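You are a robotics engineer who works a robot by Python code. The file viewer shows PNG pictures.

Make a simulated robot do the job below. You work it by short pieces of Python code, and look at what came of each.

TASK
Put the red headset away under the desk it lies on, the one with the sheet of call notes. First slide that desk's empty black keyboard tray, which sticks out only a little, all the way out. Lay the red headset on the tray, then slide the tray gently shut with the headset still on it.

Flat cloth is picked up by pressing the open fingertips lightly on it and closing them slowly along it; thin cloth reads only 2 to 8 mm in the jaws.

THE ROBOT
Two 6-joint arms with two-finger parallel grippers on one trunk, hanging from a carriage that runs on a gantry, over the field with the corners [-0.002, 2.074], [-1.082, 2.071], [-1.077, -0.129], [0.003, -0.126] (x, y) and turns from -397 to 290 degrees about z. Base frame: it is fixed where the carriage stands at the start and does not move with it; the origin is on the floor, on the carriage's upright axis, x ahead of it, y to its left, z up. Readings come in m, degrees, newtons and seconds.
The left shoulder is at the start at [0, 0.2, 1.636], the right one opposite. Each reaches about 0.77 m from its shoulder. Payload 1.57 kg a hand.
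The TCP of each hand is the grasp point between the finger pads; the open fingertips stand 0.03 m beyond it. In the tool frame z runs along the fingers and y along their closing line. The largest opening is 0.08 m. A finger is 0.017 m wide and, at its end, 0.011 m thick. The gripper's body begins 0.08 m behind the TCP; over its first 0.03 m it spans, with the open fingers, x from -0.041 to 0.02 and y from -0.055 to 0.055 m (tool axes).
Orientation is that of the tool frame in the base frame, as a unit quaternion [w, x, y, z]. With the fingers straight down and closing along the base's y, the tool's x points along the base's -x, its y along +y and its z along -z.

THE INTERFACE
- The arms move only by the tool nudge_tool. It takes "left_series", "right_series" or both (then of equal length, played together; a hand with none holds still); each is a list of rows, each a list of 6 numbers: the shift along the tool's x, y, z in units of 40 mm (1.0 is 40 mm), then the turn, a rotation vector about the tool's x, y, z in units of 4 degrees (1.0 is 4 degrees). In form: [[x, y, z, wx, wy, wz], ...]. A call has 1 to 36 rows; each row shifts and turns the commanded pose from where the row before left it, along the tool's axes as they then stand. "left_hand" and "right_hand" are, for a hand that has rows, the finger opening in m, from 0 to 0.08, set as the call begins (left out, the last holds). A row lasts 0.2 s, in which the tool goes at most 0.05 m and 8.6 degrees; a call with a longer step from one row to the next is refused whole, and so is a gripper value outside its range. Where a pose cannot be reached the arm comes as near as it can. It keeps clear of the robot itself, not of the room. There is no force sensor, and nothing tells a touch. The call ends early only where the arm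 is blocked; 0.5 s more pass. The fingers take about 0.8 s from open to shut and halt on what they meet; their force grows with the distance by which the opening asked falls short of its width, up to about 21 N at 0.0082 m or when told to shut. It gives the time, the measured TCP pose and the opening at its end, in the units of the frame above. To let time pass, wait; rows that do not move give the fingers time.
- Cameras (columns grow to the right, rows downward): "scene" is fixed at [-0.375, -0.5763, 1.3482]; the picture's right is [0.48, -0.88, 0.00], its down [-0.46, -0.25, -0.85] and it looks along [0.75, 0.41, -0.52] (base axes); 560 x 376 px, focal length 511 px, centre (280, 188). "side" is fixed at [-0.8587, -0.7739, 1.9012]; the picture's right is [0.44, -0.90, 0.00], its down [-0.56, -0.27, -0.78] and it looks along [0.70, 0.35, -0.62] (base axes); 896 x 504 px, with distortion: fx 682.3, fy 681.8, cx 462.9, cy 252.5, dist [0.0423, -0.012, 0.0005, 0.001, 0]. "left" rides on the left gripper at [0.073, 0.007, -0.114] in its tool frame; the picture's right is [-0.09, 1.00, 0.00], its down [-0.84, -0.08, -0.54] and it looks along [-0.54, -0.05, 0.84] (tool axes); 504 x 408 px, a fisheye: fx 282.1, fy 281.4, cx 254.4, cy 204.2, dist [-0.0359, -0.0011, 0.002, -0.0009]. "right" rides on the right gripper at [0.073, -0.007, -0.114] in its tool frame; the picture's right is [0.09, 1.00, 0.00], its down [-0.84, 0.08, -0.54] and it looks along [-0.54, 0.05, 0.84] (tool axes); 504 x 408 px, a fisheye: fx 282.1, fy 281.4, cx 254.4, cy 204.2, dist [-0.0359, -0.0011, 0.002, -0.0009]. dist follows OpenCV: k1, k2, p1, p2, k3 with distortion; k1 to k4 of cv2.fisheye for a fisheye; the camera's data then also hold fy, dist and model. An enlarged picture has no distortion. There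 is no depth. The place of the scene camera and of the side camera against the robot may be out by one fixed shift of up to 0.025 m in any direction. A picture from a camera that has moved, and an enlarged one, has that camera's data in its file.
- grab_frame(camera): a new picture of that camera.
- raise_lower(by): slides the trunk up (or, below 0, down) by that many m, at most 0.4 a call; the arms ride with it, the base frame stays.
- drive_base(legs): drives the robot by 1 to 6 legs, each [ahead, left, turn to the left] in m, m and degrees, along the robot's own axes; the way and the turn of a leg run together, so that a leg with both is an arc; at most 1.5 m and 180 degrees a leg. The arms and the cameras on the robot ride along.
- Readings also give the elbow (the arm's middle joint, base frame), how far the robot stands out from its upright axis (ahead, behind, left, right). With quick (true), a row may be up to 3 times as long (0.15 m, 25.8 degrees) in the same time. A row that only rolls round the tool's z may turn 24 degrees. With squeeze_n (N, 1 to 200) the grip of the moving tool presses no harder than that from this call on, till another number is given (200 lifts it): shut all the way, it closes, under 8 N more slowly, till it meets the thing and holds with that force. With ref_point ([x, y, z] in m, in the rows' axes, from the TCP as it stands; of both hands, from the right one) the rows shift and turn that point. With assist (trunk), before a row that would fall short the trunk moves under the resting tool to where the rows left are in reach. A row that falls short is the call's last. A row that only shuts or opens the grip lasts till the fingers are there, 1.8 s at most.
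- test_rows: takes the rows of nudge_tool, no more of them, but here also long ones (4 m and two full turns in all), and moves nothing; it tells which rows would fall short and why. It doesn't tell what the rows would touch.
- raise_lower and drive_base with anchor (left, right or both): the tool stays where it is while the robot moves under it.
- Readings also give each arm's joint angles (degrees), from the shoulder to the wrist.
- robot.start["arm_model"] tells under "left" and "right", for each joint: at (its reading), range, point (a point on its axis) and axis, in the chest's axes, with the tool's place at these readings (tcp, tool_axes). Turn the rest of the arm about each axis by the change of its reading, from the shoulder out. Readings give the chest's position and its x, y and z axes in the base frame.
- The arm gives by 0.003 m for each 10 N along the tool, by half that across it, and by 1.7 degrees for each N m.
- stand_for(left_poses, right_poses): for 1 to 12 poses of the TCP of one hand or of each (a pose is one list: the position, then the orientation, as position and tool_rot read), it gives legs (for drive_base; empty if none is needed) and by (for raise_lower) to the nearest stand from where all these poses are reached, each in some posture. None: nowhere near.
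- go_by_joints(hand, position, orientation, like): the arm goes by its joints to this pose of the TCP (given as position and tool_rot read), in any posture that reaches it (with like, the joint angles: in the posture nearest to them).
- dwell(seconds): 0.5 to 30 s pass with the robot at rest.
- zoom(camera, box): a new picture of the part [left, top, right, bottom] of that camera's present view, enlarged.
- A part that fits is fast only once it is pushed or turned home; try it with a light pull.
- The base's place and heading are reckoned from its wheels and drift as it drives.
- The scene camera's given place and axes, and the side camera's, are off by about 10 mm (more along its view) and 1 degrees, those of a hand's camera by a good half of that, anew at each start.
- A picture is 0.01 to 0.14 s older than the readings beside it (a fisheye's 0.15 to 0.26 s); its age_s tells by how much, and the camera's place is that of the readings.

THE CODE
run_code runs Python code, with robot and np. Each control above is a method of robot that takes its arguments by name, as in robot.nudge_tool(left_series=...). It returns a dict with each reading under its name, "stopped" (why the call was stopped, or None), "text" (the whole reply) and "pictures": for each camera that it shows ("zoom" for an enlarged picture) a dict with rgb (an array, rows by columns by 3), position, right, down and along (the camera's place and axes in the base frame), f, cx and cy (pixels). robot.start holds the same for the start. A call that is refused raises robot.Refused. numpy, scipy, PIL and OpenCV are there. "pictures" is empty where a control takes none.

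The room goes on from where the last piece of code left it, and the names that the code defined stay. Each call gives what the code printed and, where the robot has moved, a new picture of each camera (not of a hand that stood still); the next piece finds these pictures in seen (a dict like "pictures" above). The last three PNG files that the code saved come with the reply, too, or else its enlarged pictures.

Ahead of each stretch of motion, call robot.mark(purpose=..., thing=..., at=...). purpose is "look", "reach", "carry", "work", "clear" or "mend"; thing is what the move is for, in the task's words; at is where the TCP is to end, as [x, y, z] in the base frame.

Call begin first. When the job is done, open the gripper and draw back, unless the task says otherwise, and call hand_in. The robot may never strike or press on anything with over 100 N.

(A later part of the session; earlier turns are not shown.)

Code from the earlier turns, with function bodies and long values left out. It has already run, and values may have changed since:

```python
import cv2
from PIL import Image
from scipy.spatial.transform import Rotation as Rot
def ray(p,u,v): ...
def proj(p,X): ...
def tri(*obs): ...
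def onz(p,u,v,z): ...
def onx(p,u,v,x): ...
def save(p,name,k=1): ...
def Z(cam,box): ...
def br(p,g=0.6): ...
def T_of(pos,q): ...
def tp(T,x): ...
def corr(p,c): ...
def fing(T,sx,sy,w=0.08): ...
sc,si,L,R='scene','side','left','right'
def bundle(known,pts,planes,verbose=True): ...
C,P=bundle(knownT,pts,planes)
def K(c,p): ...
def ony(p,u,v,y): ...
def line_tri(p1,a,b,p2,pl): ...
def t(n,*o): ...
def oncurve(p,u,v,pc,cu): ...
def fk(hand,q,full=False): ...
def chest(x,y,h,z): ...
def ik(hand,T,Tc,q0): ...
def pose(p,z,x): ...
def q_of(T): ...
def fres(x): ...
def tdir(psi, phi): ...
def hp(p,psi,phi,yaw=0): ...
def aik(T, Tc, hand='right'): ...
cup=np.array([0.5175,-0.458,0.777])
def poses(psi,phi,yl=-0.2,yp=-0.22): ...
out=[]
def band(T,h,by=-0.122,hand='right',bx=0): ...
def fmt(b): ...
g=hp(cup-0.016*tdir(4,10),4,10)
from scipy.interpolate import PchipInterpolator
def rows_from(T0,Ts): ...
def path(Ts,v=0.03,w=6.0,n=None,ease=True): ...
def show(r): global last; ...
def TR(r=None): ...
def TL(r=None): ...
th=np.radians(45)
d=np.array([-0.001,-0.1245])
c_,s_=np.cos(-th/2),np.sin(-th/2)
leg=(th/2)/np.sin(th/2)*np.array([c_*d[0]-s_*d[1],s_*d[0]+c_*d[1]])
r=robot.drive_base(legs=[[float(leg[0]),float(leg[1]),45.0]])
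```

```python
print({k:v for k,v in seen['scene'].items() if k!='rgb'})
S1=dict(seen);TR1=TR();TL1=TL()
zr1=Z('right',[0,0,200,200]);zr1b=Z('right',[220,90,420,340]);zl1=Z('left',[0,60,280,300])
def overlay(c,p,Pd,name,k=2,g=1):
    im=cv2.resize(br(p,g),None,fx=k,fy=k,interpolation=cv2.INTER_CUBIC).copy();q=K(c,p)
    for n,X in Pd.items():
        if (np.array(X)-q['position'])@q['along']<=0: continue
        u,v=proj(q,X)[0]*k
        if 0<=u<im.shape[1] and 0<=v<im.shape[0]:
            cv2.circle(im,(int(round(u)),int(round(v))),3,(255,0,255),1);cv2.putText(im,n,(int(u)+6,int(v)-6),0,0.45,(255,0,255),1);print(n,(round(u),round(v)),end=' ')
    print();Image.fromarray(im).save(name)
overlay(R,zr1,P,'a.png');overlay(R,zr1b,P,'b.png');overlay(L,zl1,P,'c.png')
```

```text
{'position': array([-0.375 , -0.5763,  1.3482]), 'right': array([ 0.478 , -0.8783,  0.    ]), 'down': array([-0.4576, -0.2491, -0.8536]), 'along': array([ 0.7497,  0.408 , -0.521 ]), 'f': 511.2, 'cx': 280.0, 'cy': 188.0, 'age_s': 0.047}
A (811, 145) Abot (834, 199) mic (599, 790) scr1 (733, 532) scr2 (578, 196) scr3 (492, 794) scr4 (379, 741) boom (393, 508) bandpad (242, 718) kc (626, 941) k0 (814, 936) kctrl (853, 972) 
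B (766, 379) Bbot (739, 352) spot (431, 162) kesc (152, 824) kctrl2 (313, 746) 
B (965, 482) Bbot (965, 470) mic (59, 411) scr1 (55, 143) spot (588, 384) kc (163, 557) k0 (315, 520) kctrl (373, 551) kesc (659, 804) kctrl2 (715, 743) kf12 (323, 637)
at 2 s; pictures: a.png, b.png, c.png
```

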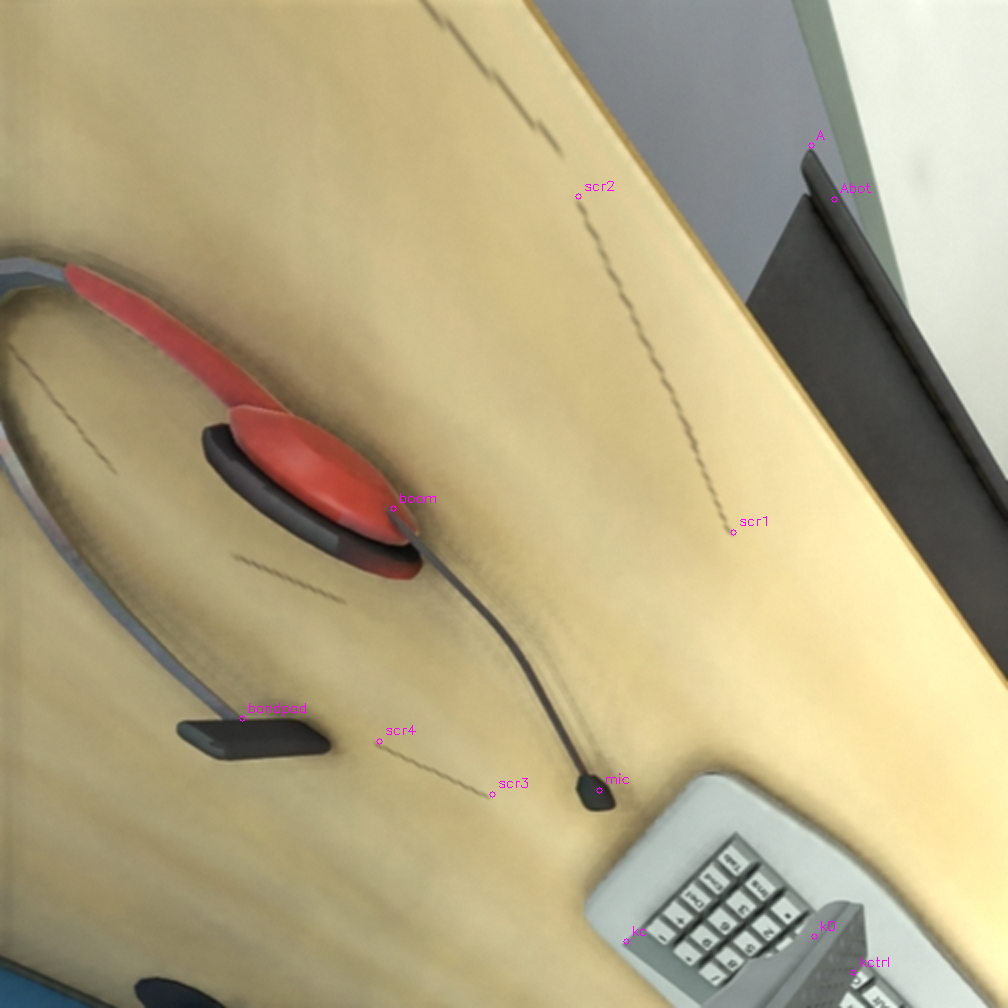

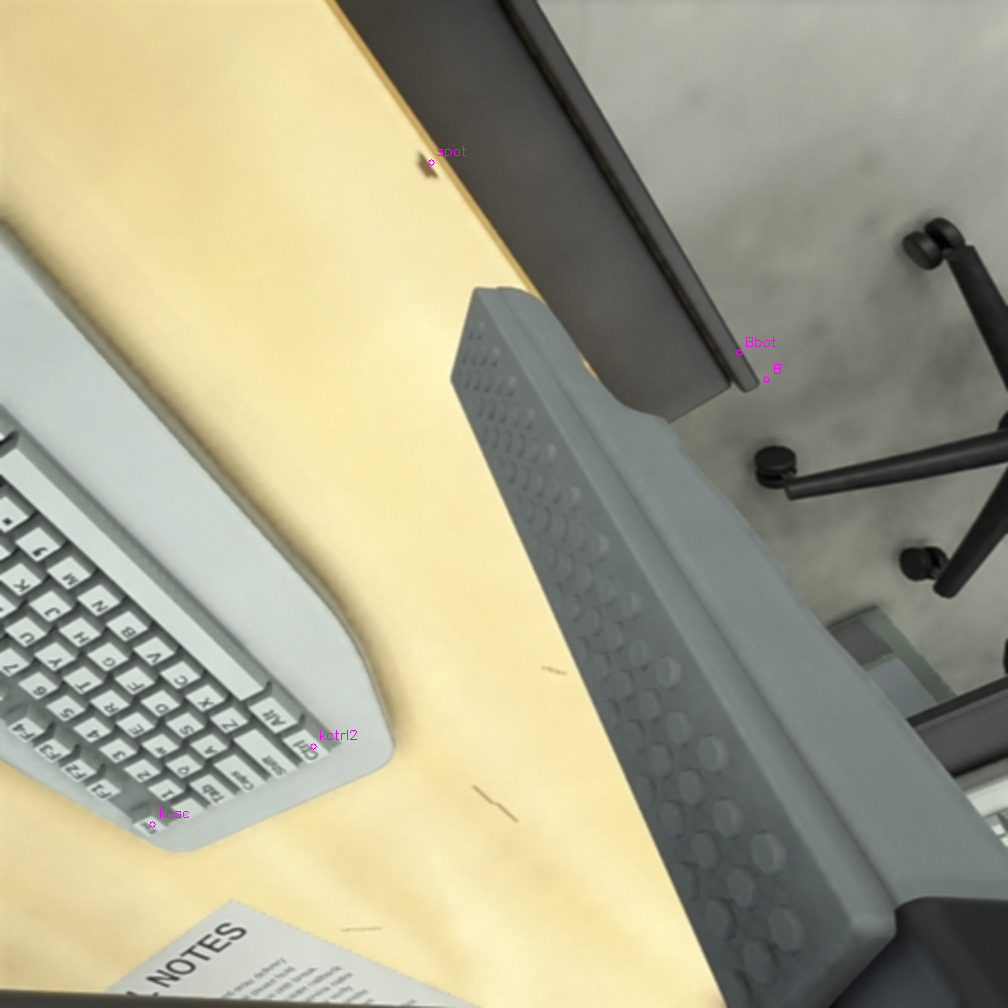

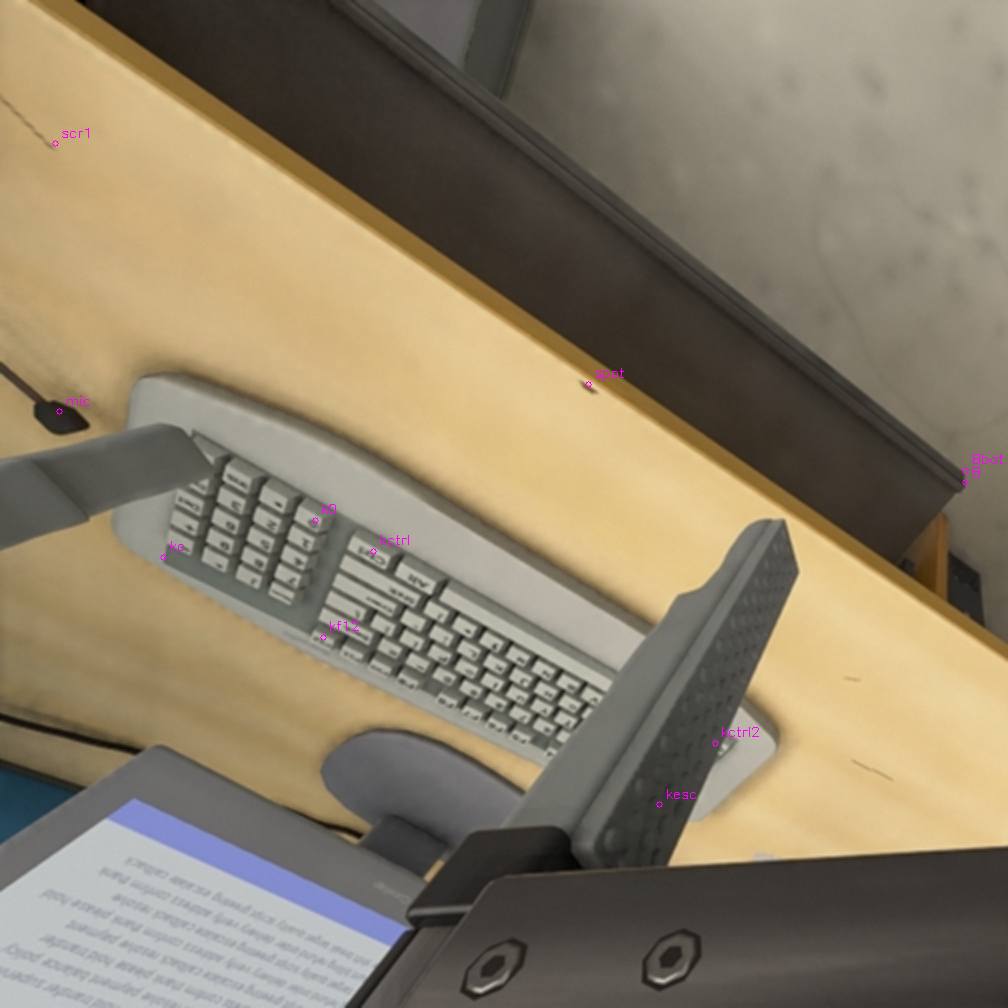

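```python
def go(Ts,grip=None,test=True,**kw):
    T0=kw.pop('T0',None)
    if T0 is None: T0=TR()
    rows=rows_from(T0,Ts)
    a=dict(right_series=rows,**kw)
    if grip is not None:a['right_hand']=grip
    r=robot.nudge_tool(**a);show(r)
    D=np.linalg.inv(Ts[-1])@TR();print('err base',TR()[:3,3]-Ts[-1][:3,3],'deg',np.degrees(Rot.from_matrix(D[:3,:3]).as_rotvec()))
    return r
def test(Ts,T0=None):
    r=robot.test_rows(right_series=rows_from(TR() if T0 is None else T0,Ts));print(r['text'][:900]);return r
T0=TR();Tg=hp([0.288,-0.14,0.95],0,0)
Ts=path([T0,Tg],v=0.03,w=6.5)
r=test(Ts);print(len(Ts),{k:v for k,v in r.items() if k not in('text','pictures')})
```

```text
right hand would fall short: row 3 (row 3: joint 5 at its end (1 is at the shoulder); short by 0.015 m and 6.0 degrees; no clear posture reaches the last pose from here; it does with the tool turned by [0.0, -15.0, 0.0] degrees about the base axes; with assist the robot looks for a place from which the rows are in reach)
10 {'stopped': None, 'right hand would fall short': 'row 3 (row 3: joint 5 at its end (1 is at the shoulder); short by 0.015 m and 6.0 degrees; no clear posture reaches the last pose from here; it does with the tool turned by [0.0, -15.0, 0.0] degrees about the base axes; with assist the robot looks for a place from which the rows are in reach)'}
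at 2 s; pictures: scene, side
```

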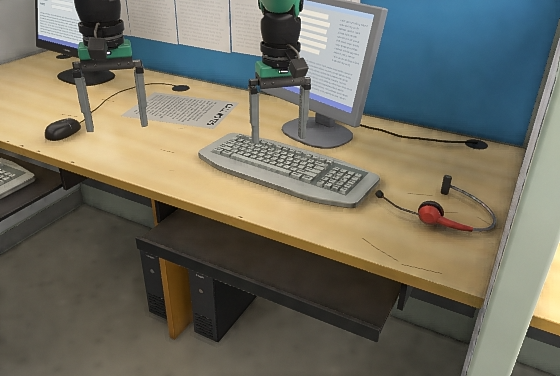

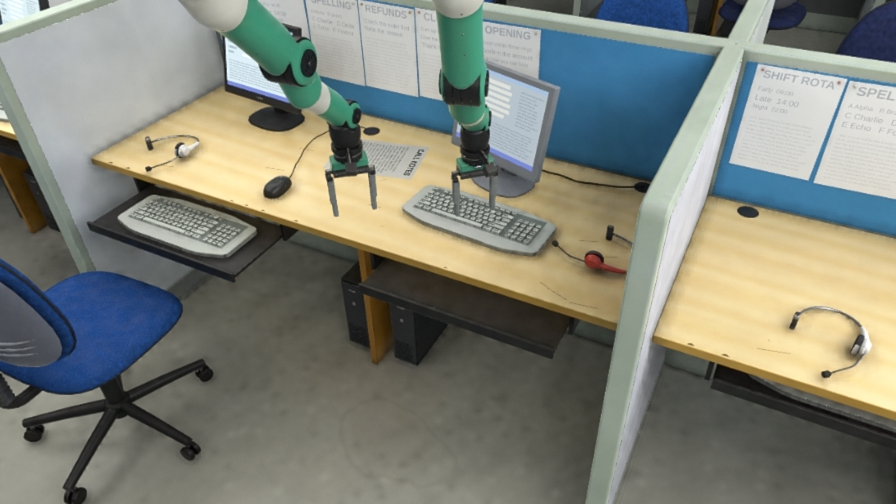

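```python
def aik(T,Tc,hand='right'):
    Tg=np.linalg.inv(Tc)@T;t=Tg[:3,2];w=Tg[:3,3]-0.225*t-np.array([0,-0.1996 if hand=='right' else 0.1996,0])
    l1,l2=0.3048,0.2374
    r=np.hypot(w[0],w[1]);D=np.linalg.norm(w);az=np.arctan2(w[1],w[0])
    if D>l1+l2: return None
    e=np.arccos((D*D-l1*l1-l2*l2)/(2*l1*l2));a=np.arctan2(r,-w[2])-np.arcsin(l2*np.sin(e)/D);f=a+e+np.radians(8.1)
    er=np.array([np.cos(az),np.sin(az),0]);fd=er*np.sin(f)+np.array([0,0,-np.cos(f)])
    al=np.degrees(np.arccos(t@fd))
    return np.degrees(az),np.degrees(a)-6.3,np.degrees(e)+14.4,al,D,r
print(aik(TR(),chest(-0.003,-0.122,44.9,1.636)))
def band(T,h=44.9,by=-0.122,hand='right',bx=-0.003):
    ok=[]
    for z in np.arange(1.0,1.70,0.001):
        r=aik(T,chest(bx,by,h,z),hand)
        if r is not None and r[3]<54.5 and r[2]>18 and abs(r[0])<106: ok.append(z)
    return (round(ok[0],3),round(ok[-1],3)) if ok else None
for h in(44.9,58):
  for psi,phi in((0,10),(4,10),(4,20),(8,10),(8,15),(8,25),(12,10),(12,20)):
    print(h,psi,phi,'  '.join(n+' '+fmt(band(T,h)) for n,T in poses(psi,phi,-0.14,-0.2).items()))
```

```text
(np.float64(-26.31296904963494), np.float64(11.528180427800677), np.float64(43.79238809267155), np.float64(55.32056852047222), np.float64(0.5247403772800306), np.float64(0.26756401766304255))
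44.9 0 10 lip 1.372-1.410  out 1.369-1.431  g none  pre 1.453-1.480  place 1.401-1.435  hov 1.475-1.512  p0 1.383-1.388  p1 1.255-1.358
44.9 4 10 lip 1.372-1.410  out 1.369-1.431  g 1.383-1.385  pre 1.445-1.489  place 1.396-1.437  hov 1.472-1.512  p0 1.383-1.388  p1 1.255-1.358
44.9 4 20 lip 1.372-1.410  out 1.369-1.431  g 1.382-1.388  pre 1.436-1.488  place 1.410-1.418  hov 1.486-1.493  p0 1.383-1.388  p1 1.255-1.358
44.9 8 10 lip 1.372-1.410  out 1.369-1.431  g 1.387-1.399  pre 1.435-1.495  place 1.392-1.437  hov 1.473-1.511  p0 1.383-1.388  p1 1.255-1.358
44.9 8 15 lip 1.372-1.410  out 1.369-1.431  g 1.386-1.402  pre 1.428-1.496  place 1.405-1.429  hov 1.483-1.503  p0 1.383-1.388  p1 1.255-1.358
44.9 8 25 lip 1.372-1.410  out 1.369-1.431  g 1.380-1.397  pre 1.418-1.488  place 1.405-1.405  hov 1.480-1.480  p0 1.383-1.388  p1 1.255-1.358
44.9 12 10 lip 1.372-1.410  out 1.369-1.431  g 1.386-1.410  pre 1.421-1.499  place 1.390-1.436  hov 1.475-1.508  p0 1.383-1.388  p1 1.255-1.358
44.9 12 20 lip 1.372-1.410  out 1.369-1.431  g 1.379-1.411  pre 1.405-1.497  place 1.408-1.417  hov 1.485-1.490  p0 1.383-1.388  p1 1.255-1.358
58 0 10 lip 1.372-1.424  out 1.362-1.438  g 1.381-1.381  pre 1.456-1.488  place 1.396-1.445  hov 1.469-1.519  p0 1.387-1.388  p1 1.259-1.368
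58 4 10 lip 1.372-1.424  out 1.362-1.438  g 1.390-1.396  pre 1.448-1.495  place 1.390-1.446  hov 1.469-1.518  p0 1.387-1.388  p1 1.259-1.368
58 4 20 lip 1.372-1.424  out 1.362-1.438  g 1.388-1.402  pre 1.433-1.497  place 1.414-1.429  hov 1.489-1.502  p0 1.387-1.388  p1 1.259-1.368
58 8 10 lip 1.372-1.424  out 1.362-1.438  g 1.392-1.408  pre 1.438-1.500  place 1.387-1.445  hov 1.473-1.516  p0 1.387-1.388  p1 1.259-1.368
58 8 15 lip 1.372-1.424  out 1.362-1.438  g 1.390-1.412  pre 1.428-1.502  place 1.405-1.438  hov 1.485-1.510  p0 1.387-1.388  p1 1.259-1.368
58 8 25 lip 1.372-1.424  out 1.362-1.438  g 1.382-1.410  pre 1.411-1.498  place 1.414-1.417  hov 1.487-1.489  p0 1.387-1.388  p1 1.259-1.368
58 12 10 lip 1.372-1.424  out 1.362-1.438  g 1.389-1.417  pre 1.425-1.503  place 1.390-1.443  hov 1.479-1.513  p0 1.387-1.388  p1 1.259-1.368
58 12 20 lip 1.372-1.424  out 1.362-1.438  g 1.379-1.422  pre 1.401-1.504  place 1.414-1.427  hov 1.489-1.497  p0 1.387-1.388  p1 1.259-1.368
at 2 s; pictures: none, as the robot has not moved
```

```python
T0=TR();Tg=hp([0.288,-0.14,0.936],0,0)
Tm=hp([0.345,-0.162,0.943],0,0,-25)
Ts=path([T0,Tm,Tg],v=0.03,w=6.5)
r=test(Ts)
if not any('fall short' in k for k in r):
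    robot.mark(purpose='reach',thing='keyboard tray',at=[0.288,-0.14,0.679])
    go(Ts,grip=0.04)
    if last['stopped'] is None and np.linalg.norm(TR()[:3,3]-Tg[:3,3])<0.004:
        show(robot.raise_lower(by=-0.232))
```

```text
every row is in reach
stopped None | time 5.0 | right_position [0.2882, -0.1414, 0.935] | right_tool_rot [-0.001, -0.706, 0.708, 0.0] | right_grip_width 0.0401 | right_joint angles [5.2, -0.6, 0.0, 52.3, 0.0, -51.7, -50.5] | left_position [0.2116, 0.0503, 1.0016] | robot x, y, heading [-0.0049, -0.1227, 44.9] | chest position [-0.0014, -0.1219, 1.6358] | 
err base [ 0.0002 -0.0014 -0.001 ] deg [-0.081   0.081   0.1621]
stopped None | time 8.2 | right_position [0.2887, -0.1401, 0.705] | right_tool_rot [0.001, -0.706, 0.708, 0.001] | right_grip_width 0.0401 | right_joint angles [5.3, -0.4, 0.0, 51.9, 0.1, -51.4, -50.5] | left_position [0.2117, 0.0494, 0.7694] | robot x, y, heading [-0.0049, -0.1227, 44.9] | chest position [-0.0015, -0.1234, 1.4049] |
at 8 s; pictures: scene, right, left, side
```

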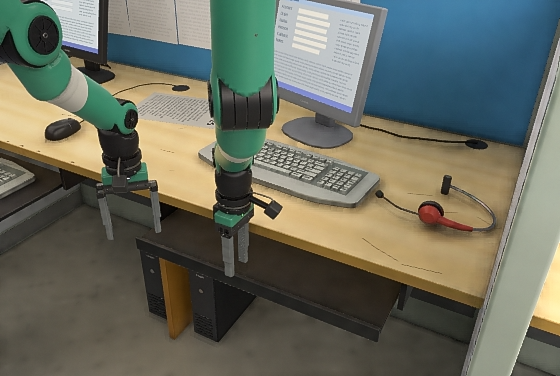

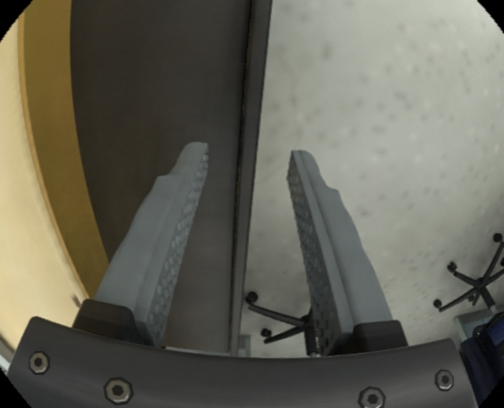

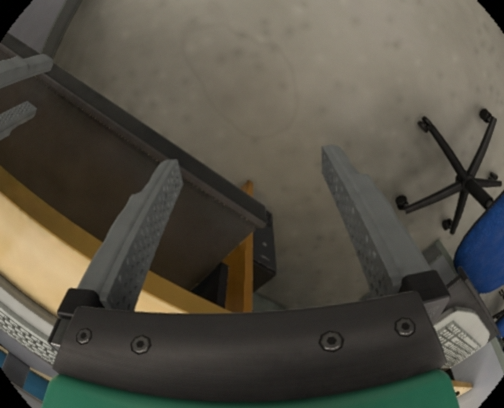

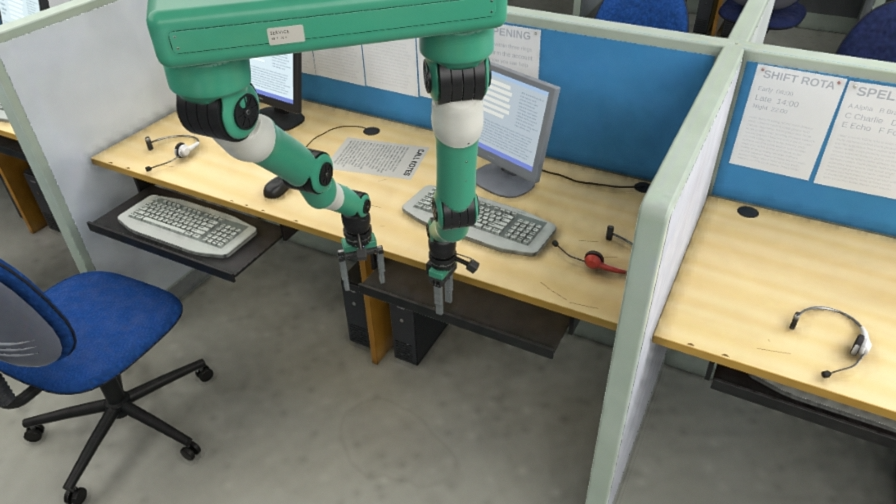

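```python
S2=dict(seen);TR2=TR();TL2=TL()
zr2=Z('right',[150,60,350,260]);zl2=Z('left',[0,20,140,160]);zl2b=Z('left',[170,140,310,290])
lip={}
for i,y in enumerate((-0.2,-0.14,-0.08,0.0,0.06,0.124)):
    x=0.2815+(0.124-y)*0.006+0.002
    lip['f%d'%i]=[x,y,0.657];lip['b%d'%i]=[x+0.009,y,0.657];lip['u%d'%i]=[x,y,0.627]
for sy in(-1,1):
    for sx in (-1,1): lip['t%d%d'%(sx,sy)]=fing(TR2,sx,sy,0.0401)
overlay(R,zr2,lip,'a.png',2,0.6);overlay(L,zl2,lip,'b.png',2,0.6);overlay(L,zl2b,lip,'c.png',2,0.6)
```

```text
f1 (549, 502) b1 (479, 496) u1 (546, 425) f2 (513, 867) b2 (455, 863) u2 (515, 758) t-1-1 (345, 611) t1-1 (346, 473) t-11 (680, 638) t11 (705, 505) 
f0 (365, 637) b0 (364, 664) u0 (459, 653) f1 (568, 771) b1 (563, 793) u1 (630, 770) f2 (732, 880) b2 (725, 897) u2 (771, 867) f3 (907, 995) u3 (925, 973) t-1-1 (538, 848) t1-1 (484, 814) t-11 (560, 746) t11 (500, 706) 
u3 (18, 7) f4 (326, 330) b4 (292, 371) u4 (352, 237) f5 (664, 553) b5 (627, 588) u5 (660, 448)
at 8 s; pictures: a.png, b.png, c.png
```

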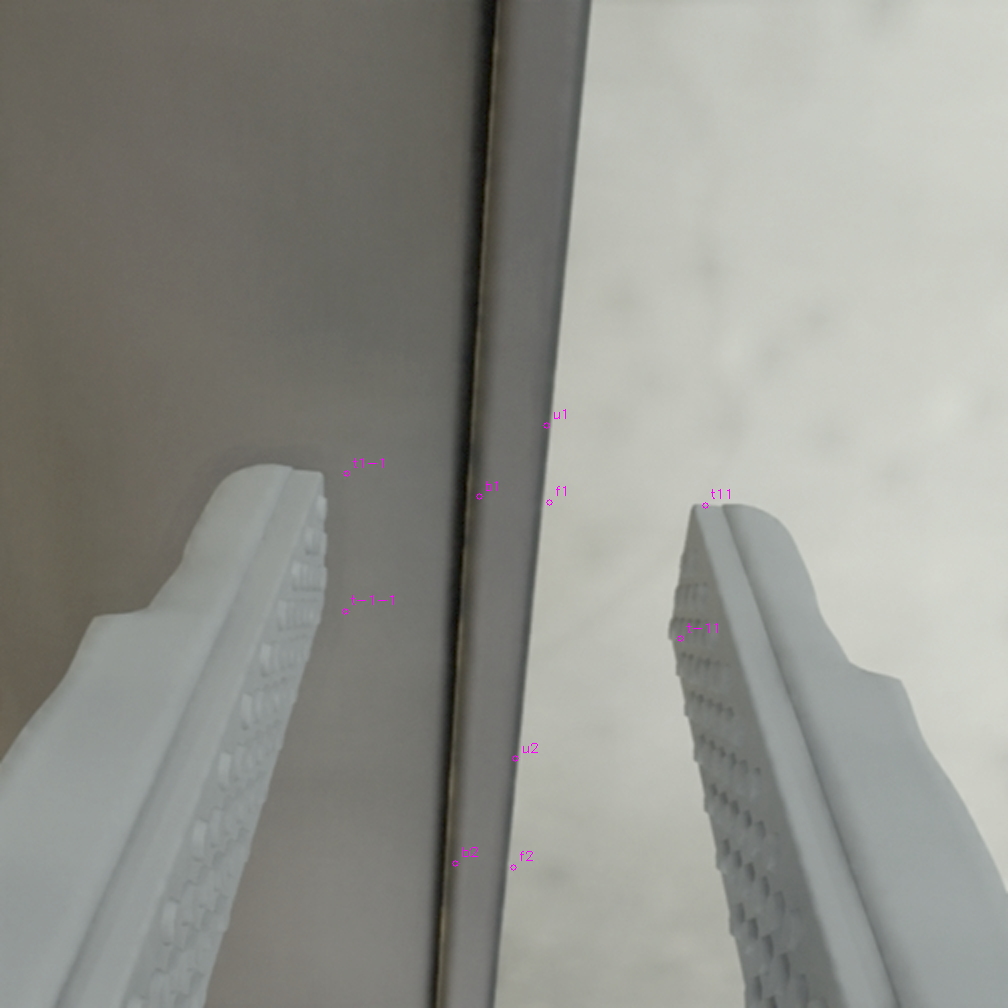

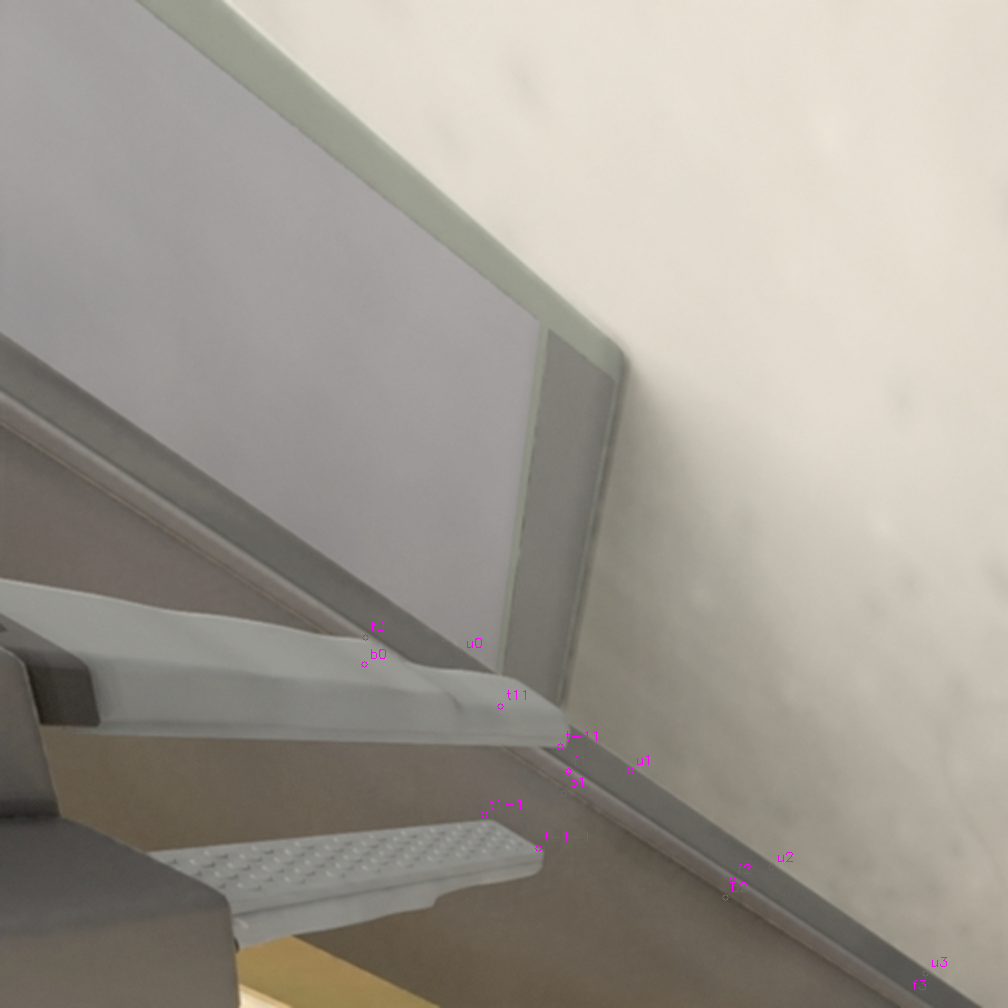

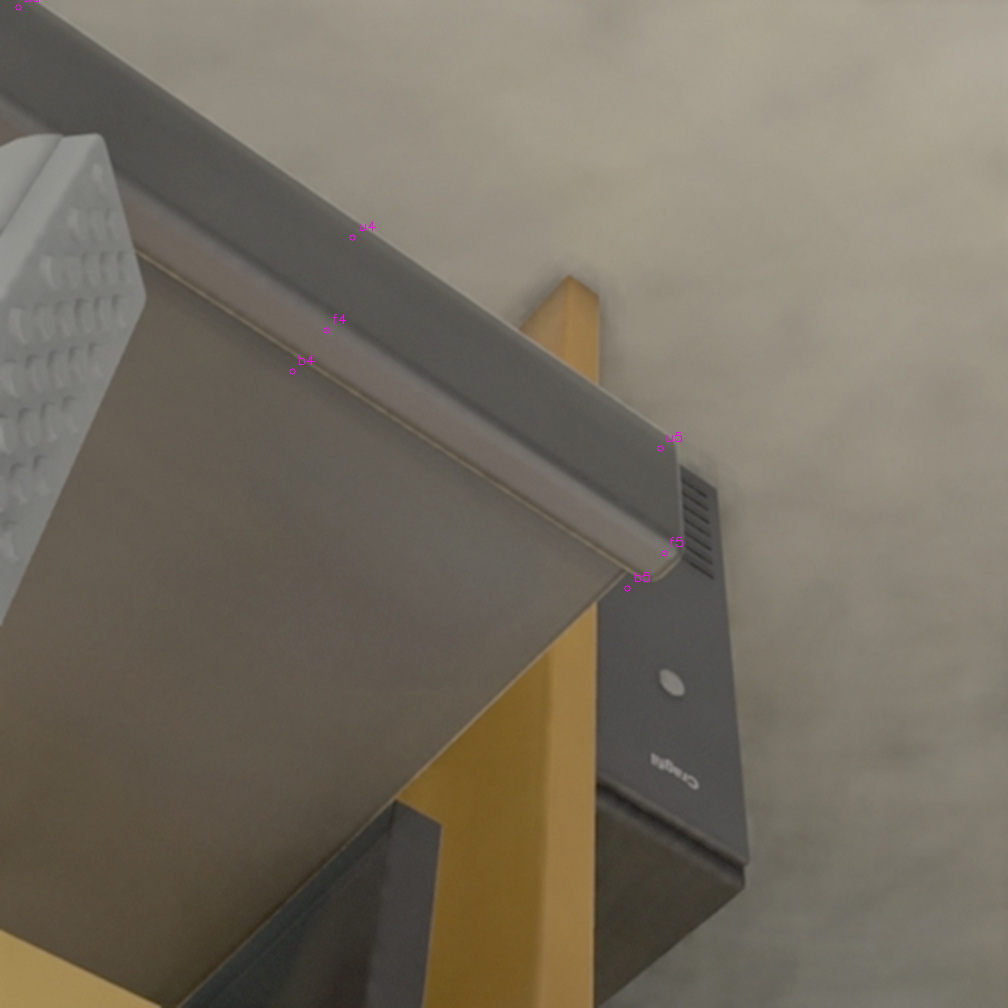

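```python
T0=TR();Tg=hp([0.2885,-0.14,0.6785],0,0)
Ts=path([T0,Tg],v=0.012)
r=test(Ts+path([Tg,hp([0.12,-0.14,0.6785],0,0)],v=0.03))
if not any('fall short' in k for k in r):
    robot.mark(purpose='reach',thing='keyboard tray',at=[0.2885,-0.14,0.6785])
    go(Ts)
    show(robot.nudge_tool(right_series=[[0]*6],right_hand=0.0))
```

```text
every row is in reach
stopped None | time 9.5 | right_position [0.2883, -0.1417, 0.6786] | right_tool_rot [0.001, 0.709, -0.705, -0.001] | right_grip_width 0.0401 | right_joint angles [5.4, 9.1, 0.0, 27.7, 0.2, -36.8, -51.2] | left_position [0.2119, 0.0492, 0.7696] | robot x, y, heading [-0.0049, -0.1227, 44.9] | chest position [-0.0015, -0.1234, 1.4049] | 
err base [-0.0002 -0.0017  0.0001] deg [-0.1621 -0.     -0.3242]
stopped None | time 10.3 | right_position [0.2882, -0.1415, 0.6786] | right_tool_rot [0.001, 0.709, -0.706, 0.0] | right_grip_width 0.0097 | right_joint angles [5.2, 9.1, 0.0, 27.7, -0.1, -36.8, -50.7] | left_position [0.2119, 0.0495, 0.7697] | robot x, y, heading [-0.0049, -0.1226, 44.9] | chest position [-0.0015, -0.1232, 1.4049] |
at 10 s; pictures: scene, right, side
```

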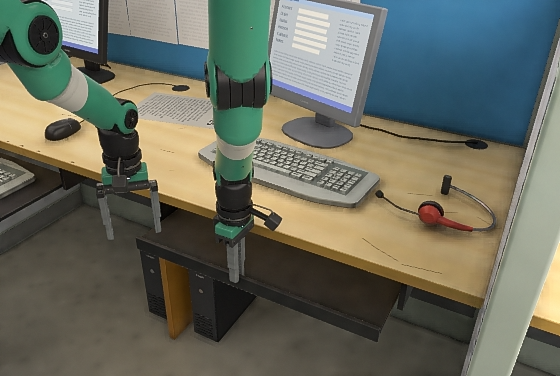

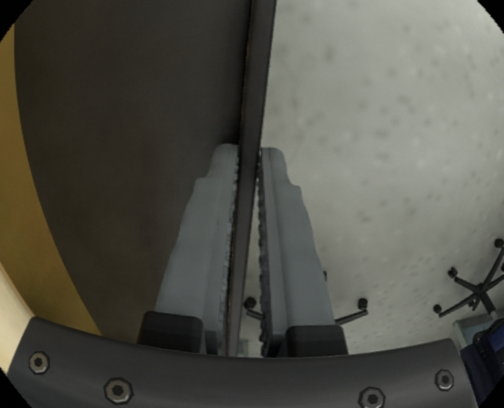

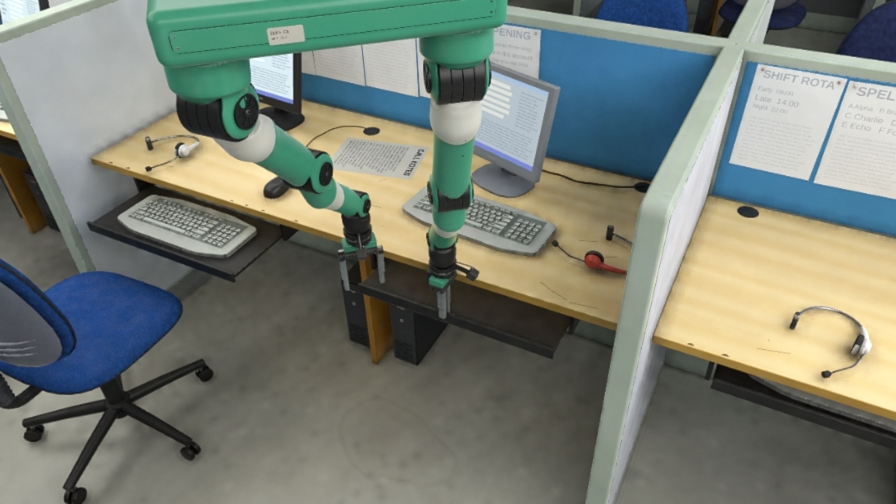

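```python
T0=TR();Tg=T0.copy();Tg[:3,3]=[0.174,T0[1,3]-0.0007,T0[2,3]]
Ts=path([T0,Tg],v=0.016)
robot.mark(purpose='work',thing='keyboard tray',at=[0.165,-0.142,0.6785])
go(Ts)
```

```text
stopped None | time 12.7 | right_position [0.1757, -0.1406, 0.6793] | right_tool_rot [0.0, 0.708, -0.707, 0.002] | right_grip_width 0.0096 | right_joint angles [-29.5, -6.8, 0.0, 48.7, -0.3, -42.0, -15.8] | left_position [0.2135, 0.049, 0.7691] | robot x, y, heading [-0.0049, -0.1226, 44.9] | chest position [-0.0011, -0.1234, 1.4048] | 
err base [0.0017 0.0016 0.0007] deg [0.2427 0.0814 0.1622]
at 13 s; pictures: scene, right, side
```

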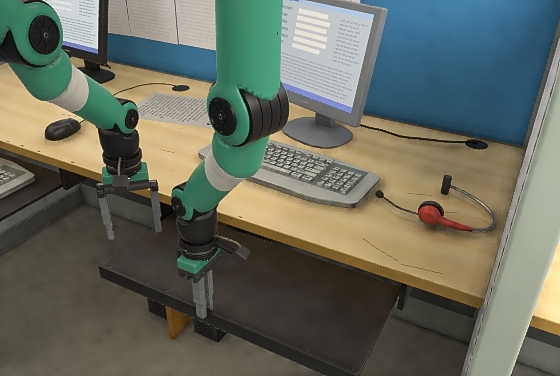

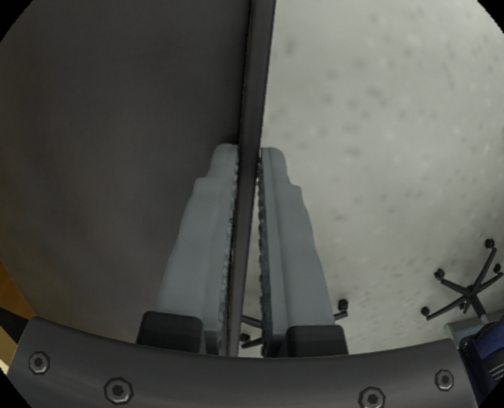

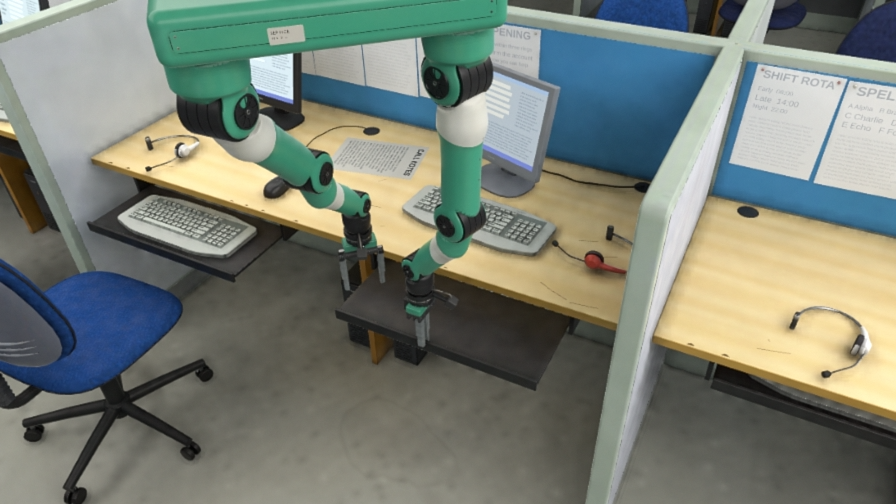

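```python
def step(dx,n=3):
    p0=TR()[:3,3].copy()
    v=TR()[:3,:3].T@np.array([dx,dx*0.006,0])/0.04/n
    r=robot.nudge_tool(right_series=[[float(v[0]),float(v[1]),float(v[2]),0,0,0]]*n);show(r)
    print('moved',TR()[:3,3]-p0);return TR()[0,3]-p0[0]
step(-0.011)
k=K(sc,seen['scene'])
```

```text
stopped None | time 13.6 | right_position [0.1642, -0.1401, 0.6774] | right_tool_rot [0.0, 0.708, -0.707, 0.002] | right_grip_width 0.0096 | right_joint angles [-34.1, -7.4, 0.0, 49.2, -0.2, -42.0, -11.1] | left_position [0.2135, 0.0493, 0.7691] | robot x, y, heading [-0.0049, -0.1226, 44.9] | chest position [-0.0011, -0.1233, 1.4049] | 
moved [-0.0115  0.0005 -0.0019]
at 14 s; pictures: scene, right, side
```

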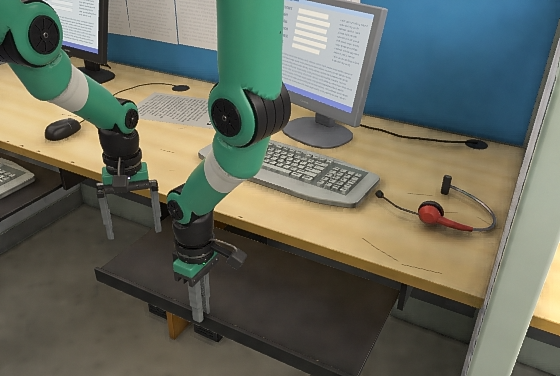

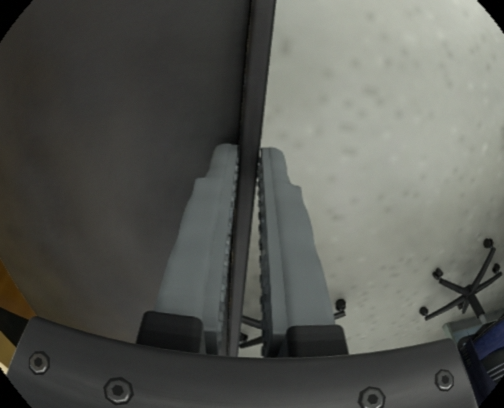

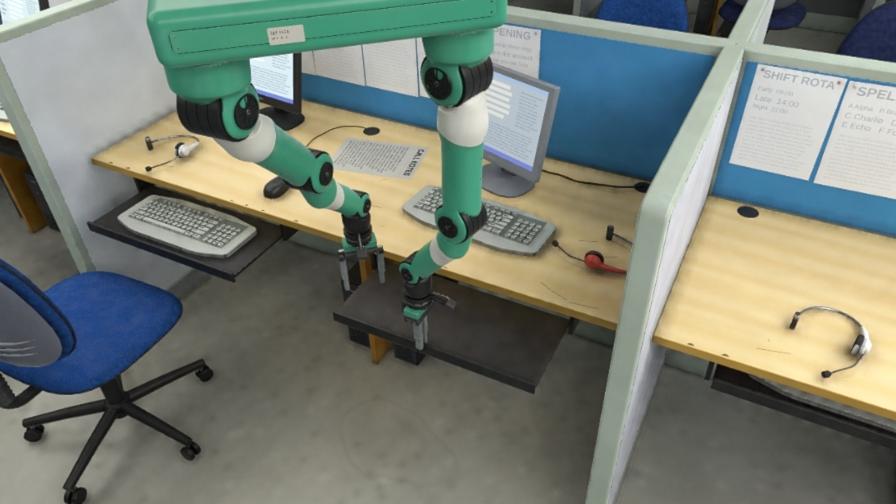

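```python
def lipx(save_as=None):
    # front lower edge of the lip against the floor, in the scene camera, left part
    z=Z('scene',[70,240,190,335]);q=K(sc,z);g=cv2.GaussianBlur(np.asarray(z['rgb']).astype(float).mean(2),(0,0),1.0)
    xs=np.arange(0.09,0.30,0.0002);ys=np.linspace(0.06,0.115,25)
    from scipy.ndimage import map_coordinates
    prof=[]
    for x in xs:
        uv=proj(q,np.c_[np.full_like(ys,x),ys,np.full_like(ys,0.6272)])
        prof.append(map_coordinates(g,[uv[:,1],uv[:,0]],order=1,mode='nearest').mean())
    d=np.gradient(np.array(prof));i=np.argmin(d)
    if save_as: save(br(z,0.7),save_as,1.5)
    return xs[i]
print('lip x',lipx())
step(-0.010)
print('lip x',lipx('a.png'))
```

```text
lip x 0.15760000000000193
stopped None | time 14.5 | right_position [0.1536, -0.1414, 0.6781] | right_tool_rot [0.0, 0.708, -0.707, 0.002] | right_grip_width 0.0097 | right_joint angles [-38.5, -7.6, 0.0, 49.5, -0.2, -41.9, -6.8] | left_position [0.2136, 0.0491, 0.7691] | robot x, y, heading [-0.0049, -0.1227, 44.9] | chest position [-0.0011, -0.1234, 1.4049] | 
moved [-0.0106 -0.0013  0.0007]
lip x 0.14820000000000166
at 14 s; pictures: scene, right, side, a.png
```

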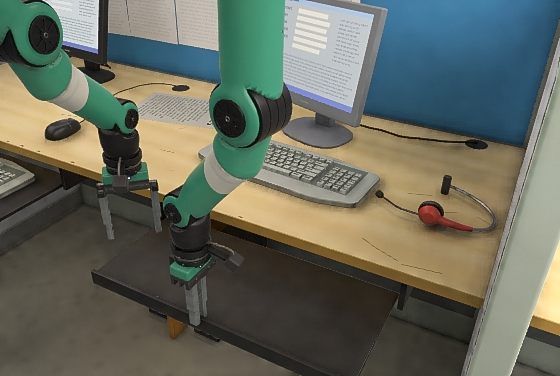

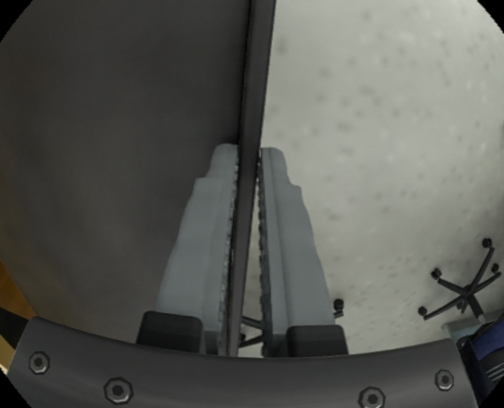

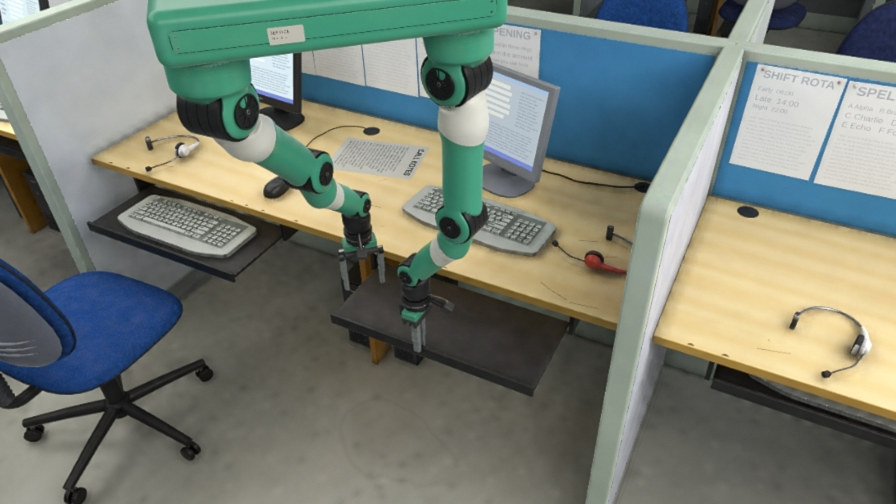

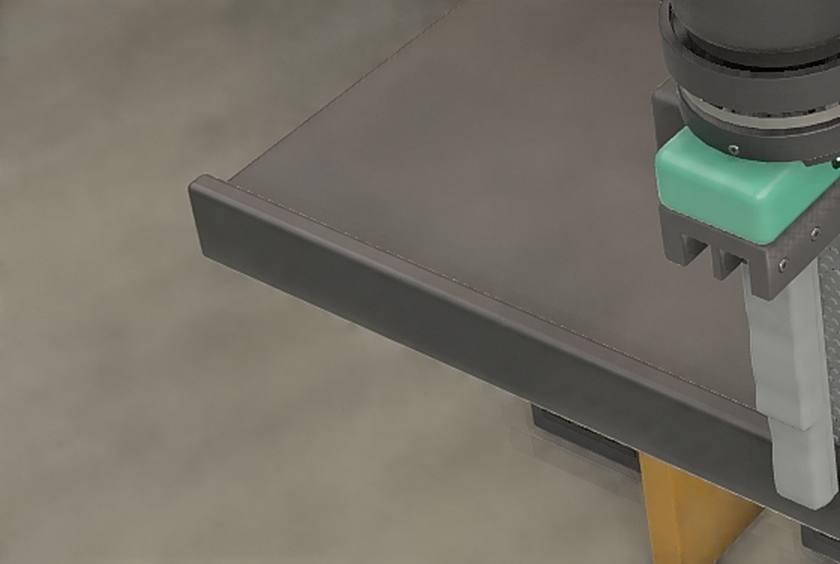

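```python
x0=lipx()
for i in range(4):
    m=step(-0.012)
    x1=lipx();print('lip',x1,'tray moved',x1-x0)
    if x0-x1<0.009 or last['stopped'] or last['right_grip_width']>0.0115: break
    x0=x1
```

```text
stopped None | time 15.4 | right_position [0.142, -0.1411, 0.6773] | right_tool_rot [0.0, 0.708, -0.707, 0.002] | right_grip_width 0.0097 | right_joint angles [-44.1, -7.8, 0.0, 49.7, -0.2, -41.9, -1.2] | left_position [0.2135, 0.0493, 0.7691] | robot x, y, heading [-0.0049, -0.1226, 44.9] | chest position [-0.0011, -0.1233, 1.4049] | 
moved [-0.0116  0.0003 -0.0008]
lip 0.13600000000000131 tray moved -0.01220000000000035
stopped None | time 16.5 | right_position [0.131, -0.1425, 0.6795] | right_tool_rot [0.0, 0.708, -0.706, 0.001] | right_grip_width 0.0096 | right_joint angles [-49.9, -7.8, 0.0, 49.6, -0.1, -41.9, 4.5] | left_position [0.2138, 0.0493, 0.7692] | robot x, y, heading [-0.0049, -0.1227, 44.9] | chest position [-0.001, -0.1233, 1.4049] | 
moved [-0.011  -0.0014  0.0022]
lip 0.12320000000000095 tray moved -0.012800000000000367
stopped None | time 17.5 | right_position [0.1275, -0.1416, 0.6773] | right_tool_rot [-0.006, 0.708, -0.706, 0.008] | right_grip_width 0.0097 | right_joint angles [-54.6, -7.5, 0.0, 49.2, -1.1, -41.8, 10.0] | left_position [0.2187, 0.0503, 0.7707] | robot x, y, heading [-0.0046, -0.1226, 44.9] | chest position [0.0018, -0.1222, 1.4042] | 
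moved [-0.0035  0.0009 -0.0022]
lip 0.12180000000000091 tray moved -0.00140000000000004
at 17 s; pictures: scene, right, left, side, 058_zoom.png, 060_zoom.png, 062_zoom.png
```

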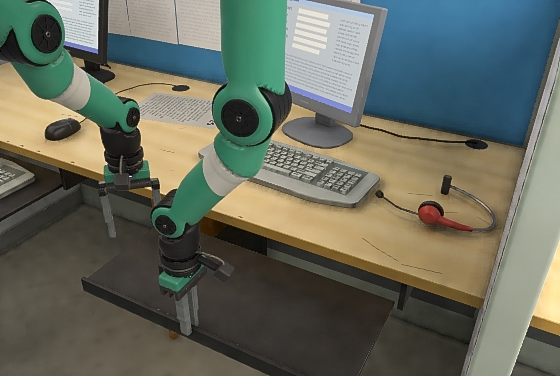

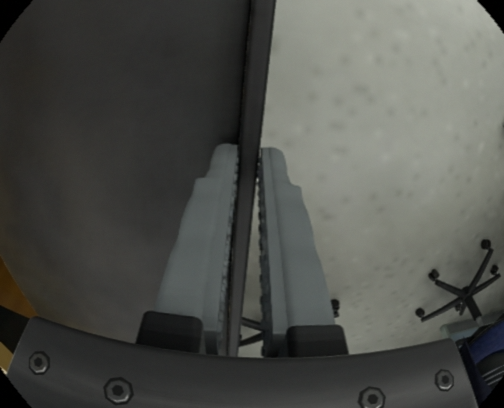

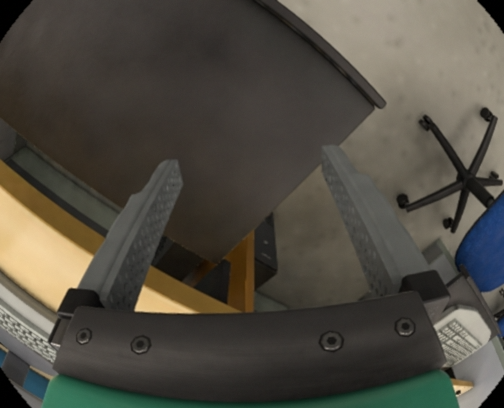

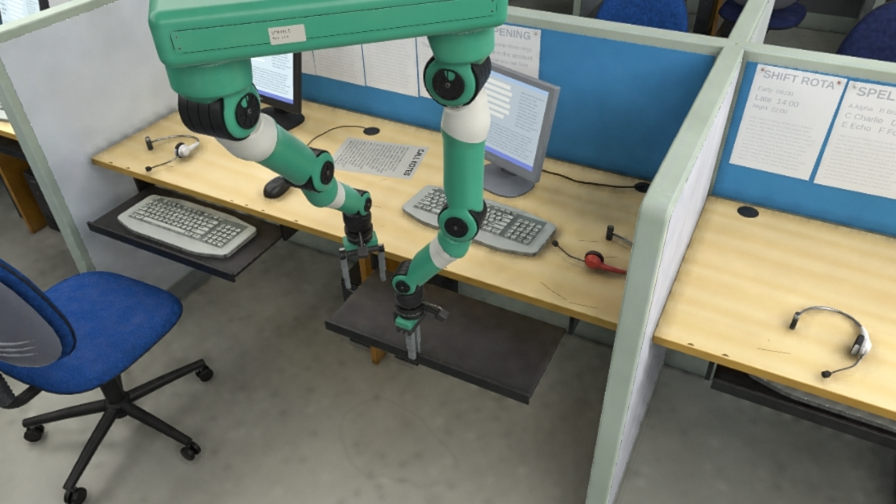

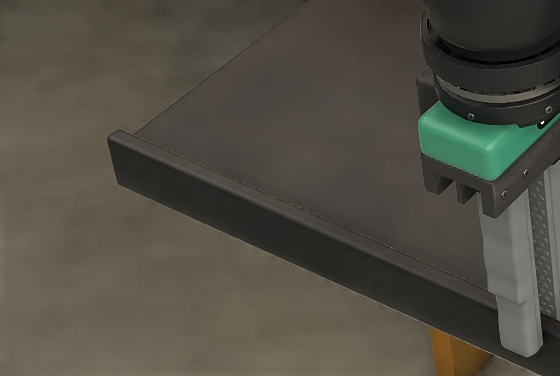

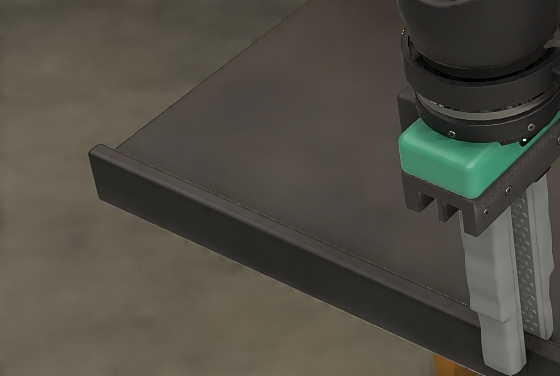

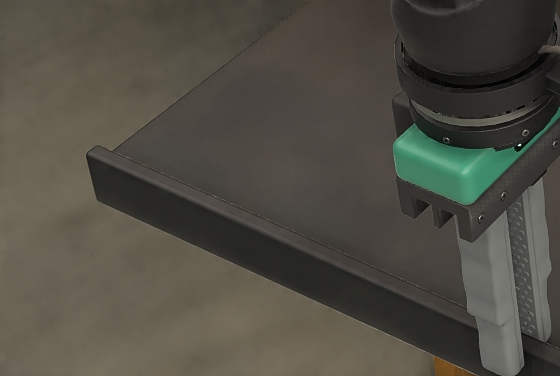

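```python
robot.mark(purpose='clear',thing='keyboard tray',at=[0.122,-0.141,0.778])
show(robot.nudge_tool(right_series=[[0]*6],right_hand=0.045))
show(robot.raise_lower(by=0.10))
print('lip',lipx())
def chk(Ts):
    c=last['chest position'];Tc=chest(c[0],c[1],last['robot x, y, heading'][2],c[2])
    for T in Ts:
        r=aik(T,Tc);print(T[:3,3],None if r is None else np.round(r,3))
dz=last['chest position'][2]-1.391
G=hp(cup+[0.002,0,0]-0.016*tdir(6,12),6,12)
Hv=G.copy();Hv[2,3]+=dz
Ts=path([TR(),hp([0.25,-0.215,0.815],5,2),hp([0.38,-0.33,0.85],9,7),Hv],v=0.04)
chk(Ts);r=test(Ts)
```

```text
stopped None | time 18.3 | right_position [0.1155, -0.1418, 0.6779] | right_tool_rot [0.0, 0.707, -0.707, -0.001] | right_grip_width 0.0449 | right_joint angles [-55.1, -7.5, 0.0, 49.3, 0.1, -41.9, 9.6] | left_position [0.2123, 0.0493, 0.7692] | robot x, y, heading [-0.005, -0.1227, 44.9] | chest position [-0.0021, -0.1216, 1.4039] | 
stopped None | time 20.1 | right_position [0.1168, -0.1407, 0.7781] | right_tool_rot [0.0, 0.707, -0.707, -0.001] | right_grip_width 0.0449 | right_joint angles [-54.9, -7.7, 0.0, 50.0, 0.2, -42.3, 9.3] | left_position [0.2121, 0.0507, 0.8692] | robot x, y, heading [-0.0049, -0.1227, 44.9] | chest position [-0.0007, -0.1229, 1.5038] | 
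lip 0.12180000000000091
[ 0.1214 -0.1427  0.7794] [54.098 -8.683 51.608 42.896  0.514  0.123]
[ 0.1351 -0.1489  0.7832] [ 48.927 -10.824  55.048  44.342   0.509   0.116]
[ 0.1575 -0.1598  0.7895] [ 39.065 -13.777  59.824  46.224   0.501   0.106]
[ 0.1875 -0.1759  0.7978] [ 23.291 -16.631  64.898  48.021   0.491   0.098]
[ 0.2181 -0.194   0.8063] [  5.363 -18.139  68.822  49.327   0.483   0.098]
[ 0.2477 -0.2134  0.8144] [-11.328 -18.182  71.535  50.463   0.477   0.106]
[ 0.276  -0.2346  0.8219] [-25.151 -17.049  73.116  51.514   0.474   0.119]
[ 0.3033 -0.2581  0.8288] [-36.143 -15.02   73.638  52.349   0.473   0.137]
[ 0.3298 -0.2829  0.8355] [-44.695 -12.186  73.22   53.15    0.473   0.158]
[ 0.356  -0.3079  0.8427] [-51.16   -8.584  71.916  54.133   0.476   0.183]
[ 0.3824 -0.3321  0.8508] [-55.846  -4.212  69.714  55.497   0.481   0.211]
[ 0.4088 -0.3558  0.8598] [-59.263   0.801  66.526  56.892   0.488   0.242]
[ 0.435  -0.3794  0.8696] [-61.875   6.391  62.131  57.863   0.497   0.273]
[ 0.4611 -0.403   0.88  ] [-63.9    12.716  56.077  58.146   0.507   0.306]
[ 0.4857 -0.4253  0.8906] [-65.414  19.761  47.912  57.293   0.52    0.339]
[ 0.5036 -0.4416  0.8987] [-66.32   26.13   39.101  55.239   0.53    0.363]
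[ 0.5143 -0.4514  0.9037] [-66.796  31.169  31.003  52.522   0.537   0.378]
[ 0.5179 -0.4547  0.9054] [-66.944  33.403  27.035  50.931   0.539   0.383]
right hand would fall short: row 12, 13, 14, 15, 16 (row 12: joint 5 at its end (1 is at the shoulder); short by 0.025 m and 1.0 degrees; another posture of the arm reaches the last pose; with assist the robot looks for a place from which the rows are in reach)
at 20 s; pictures: scene, right, left, side, 066_zoom.png
```

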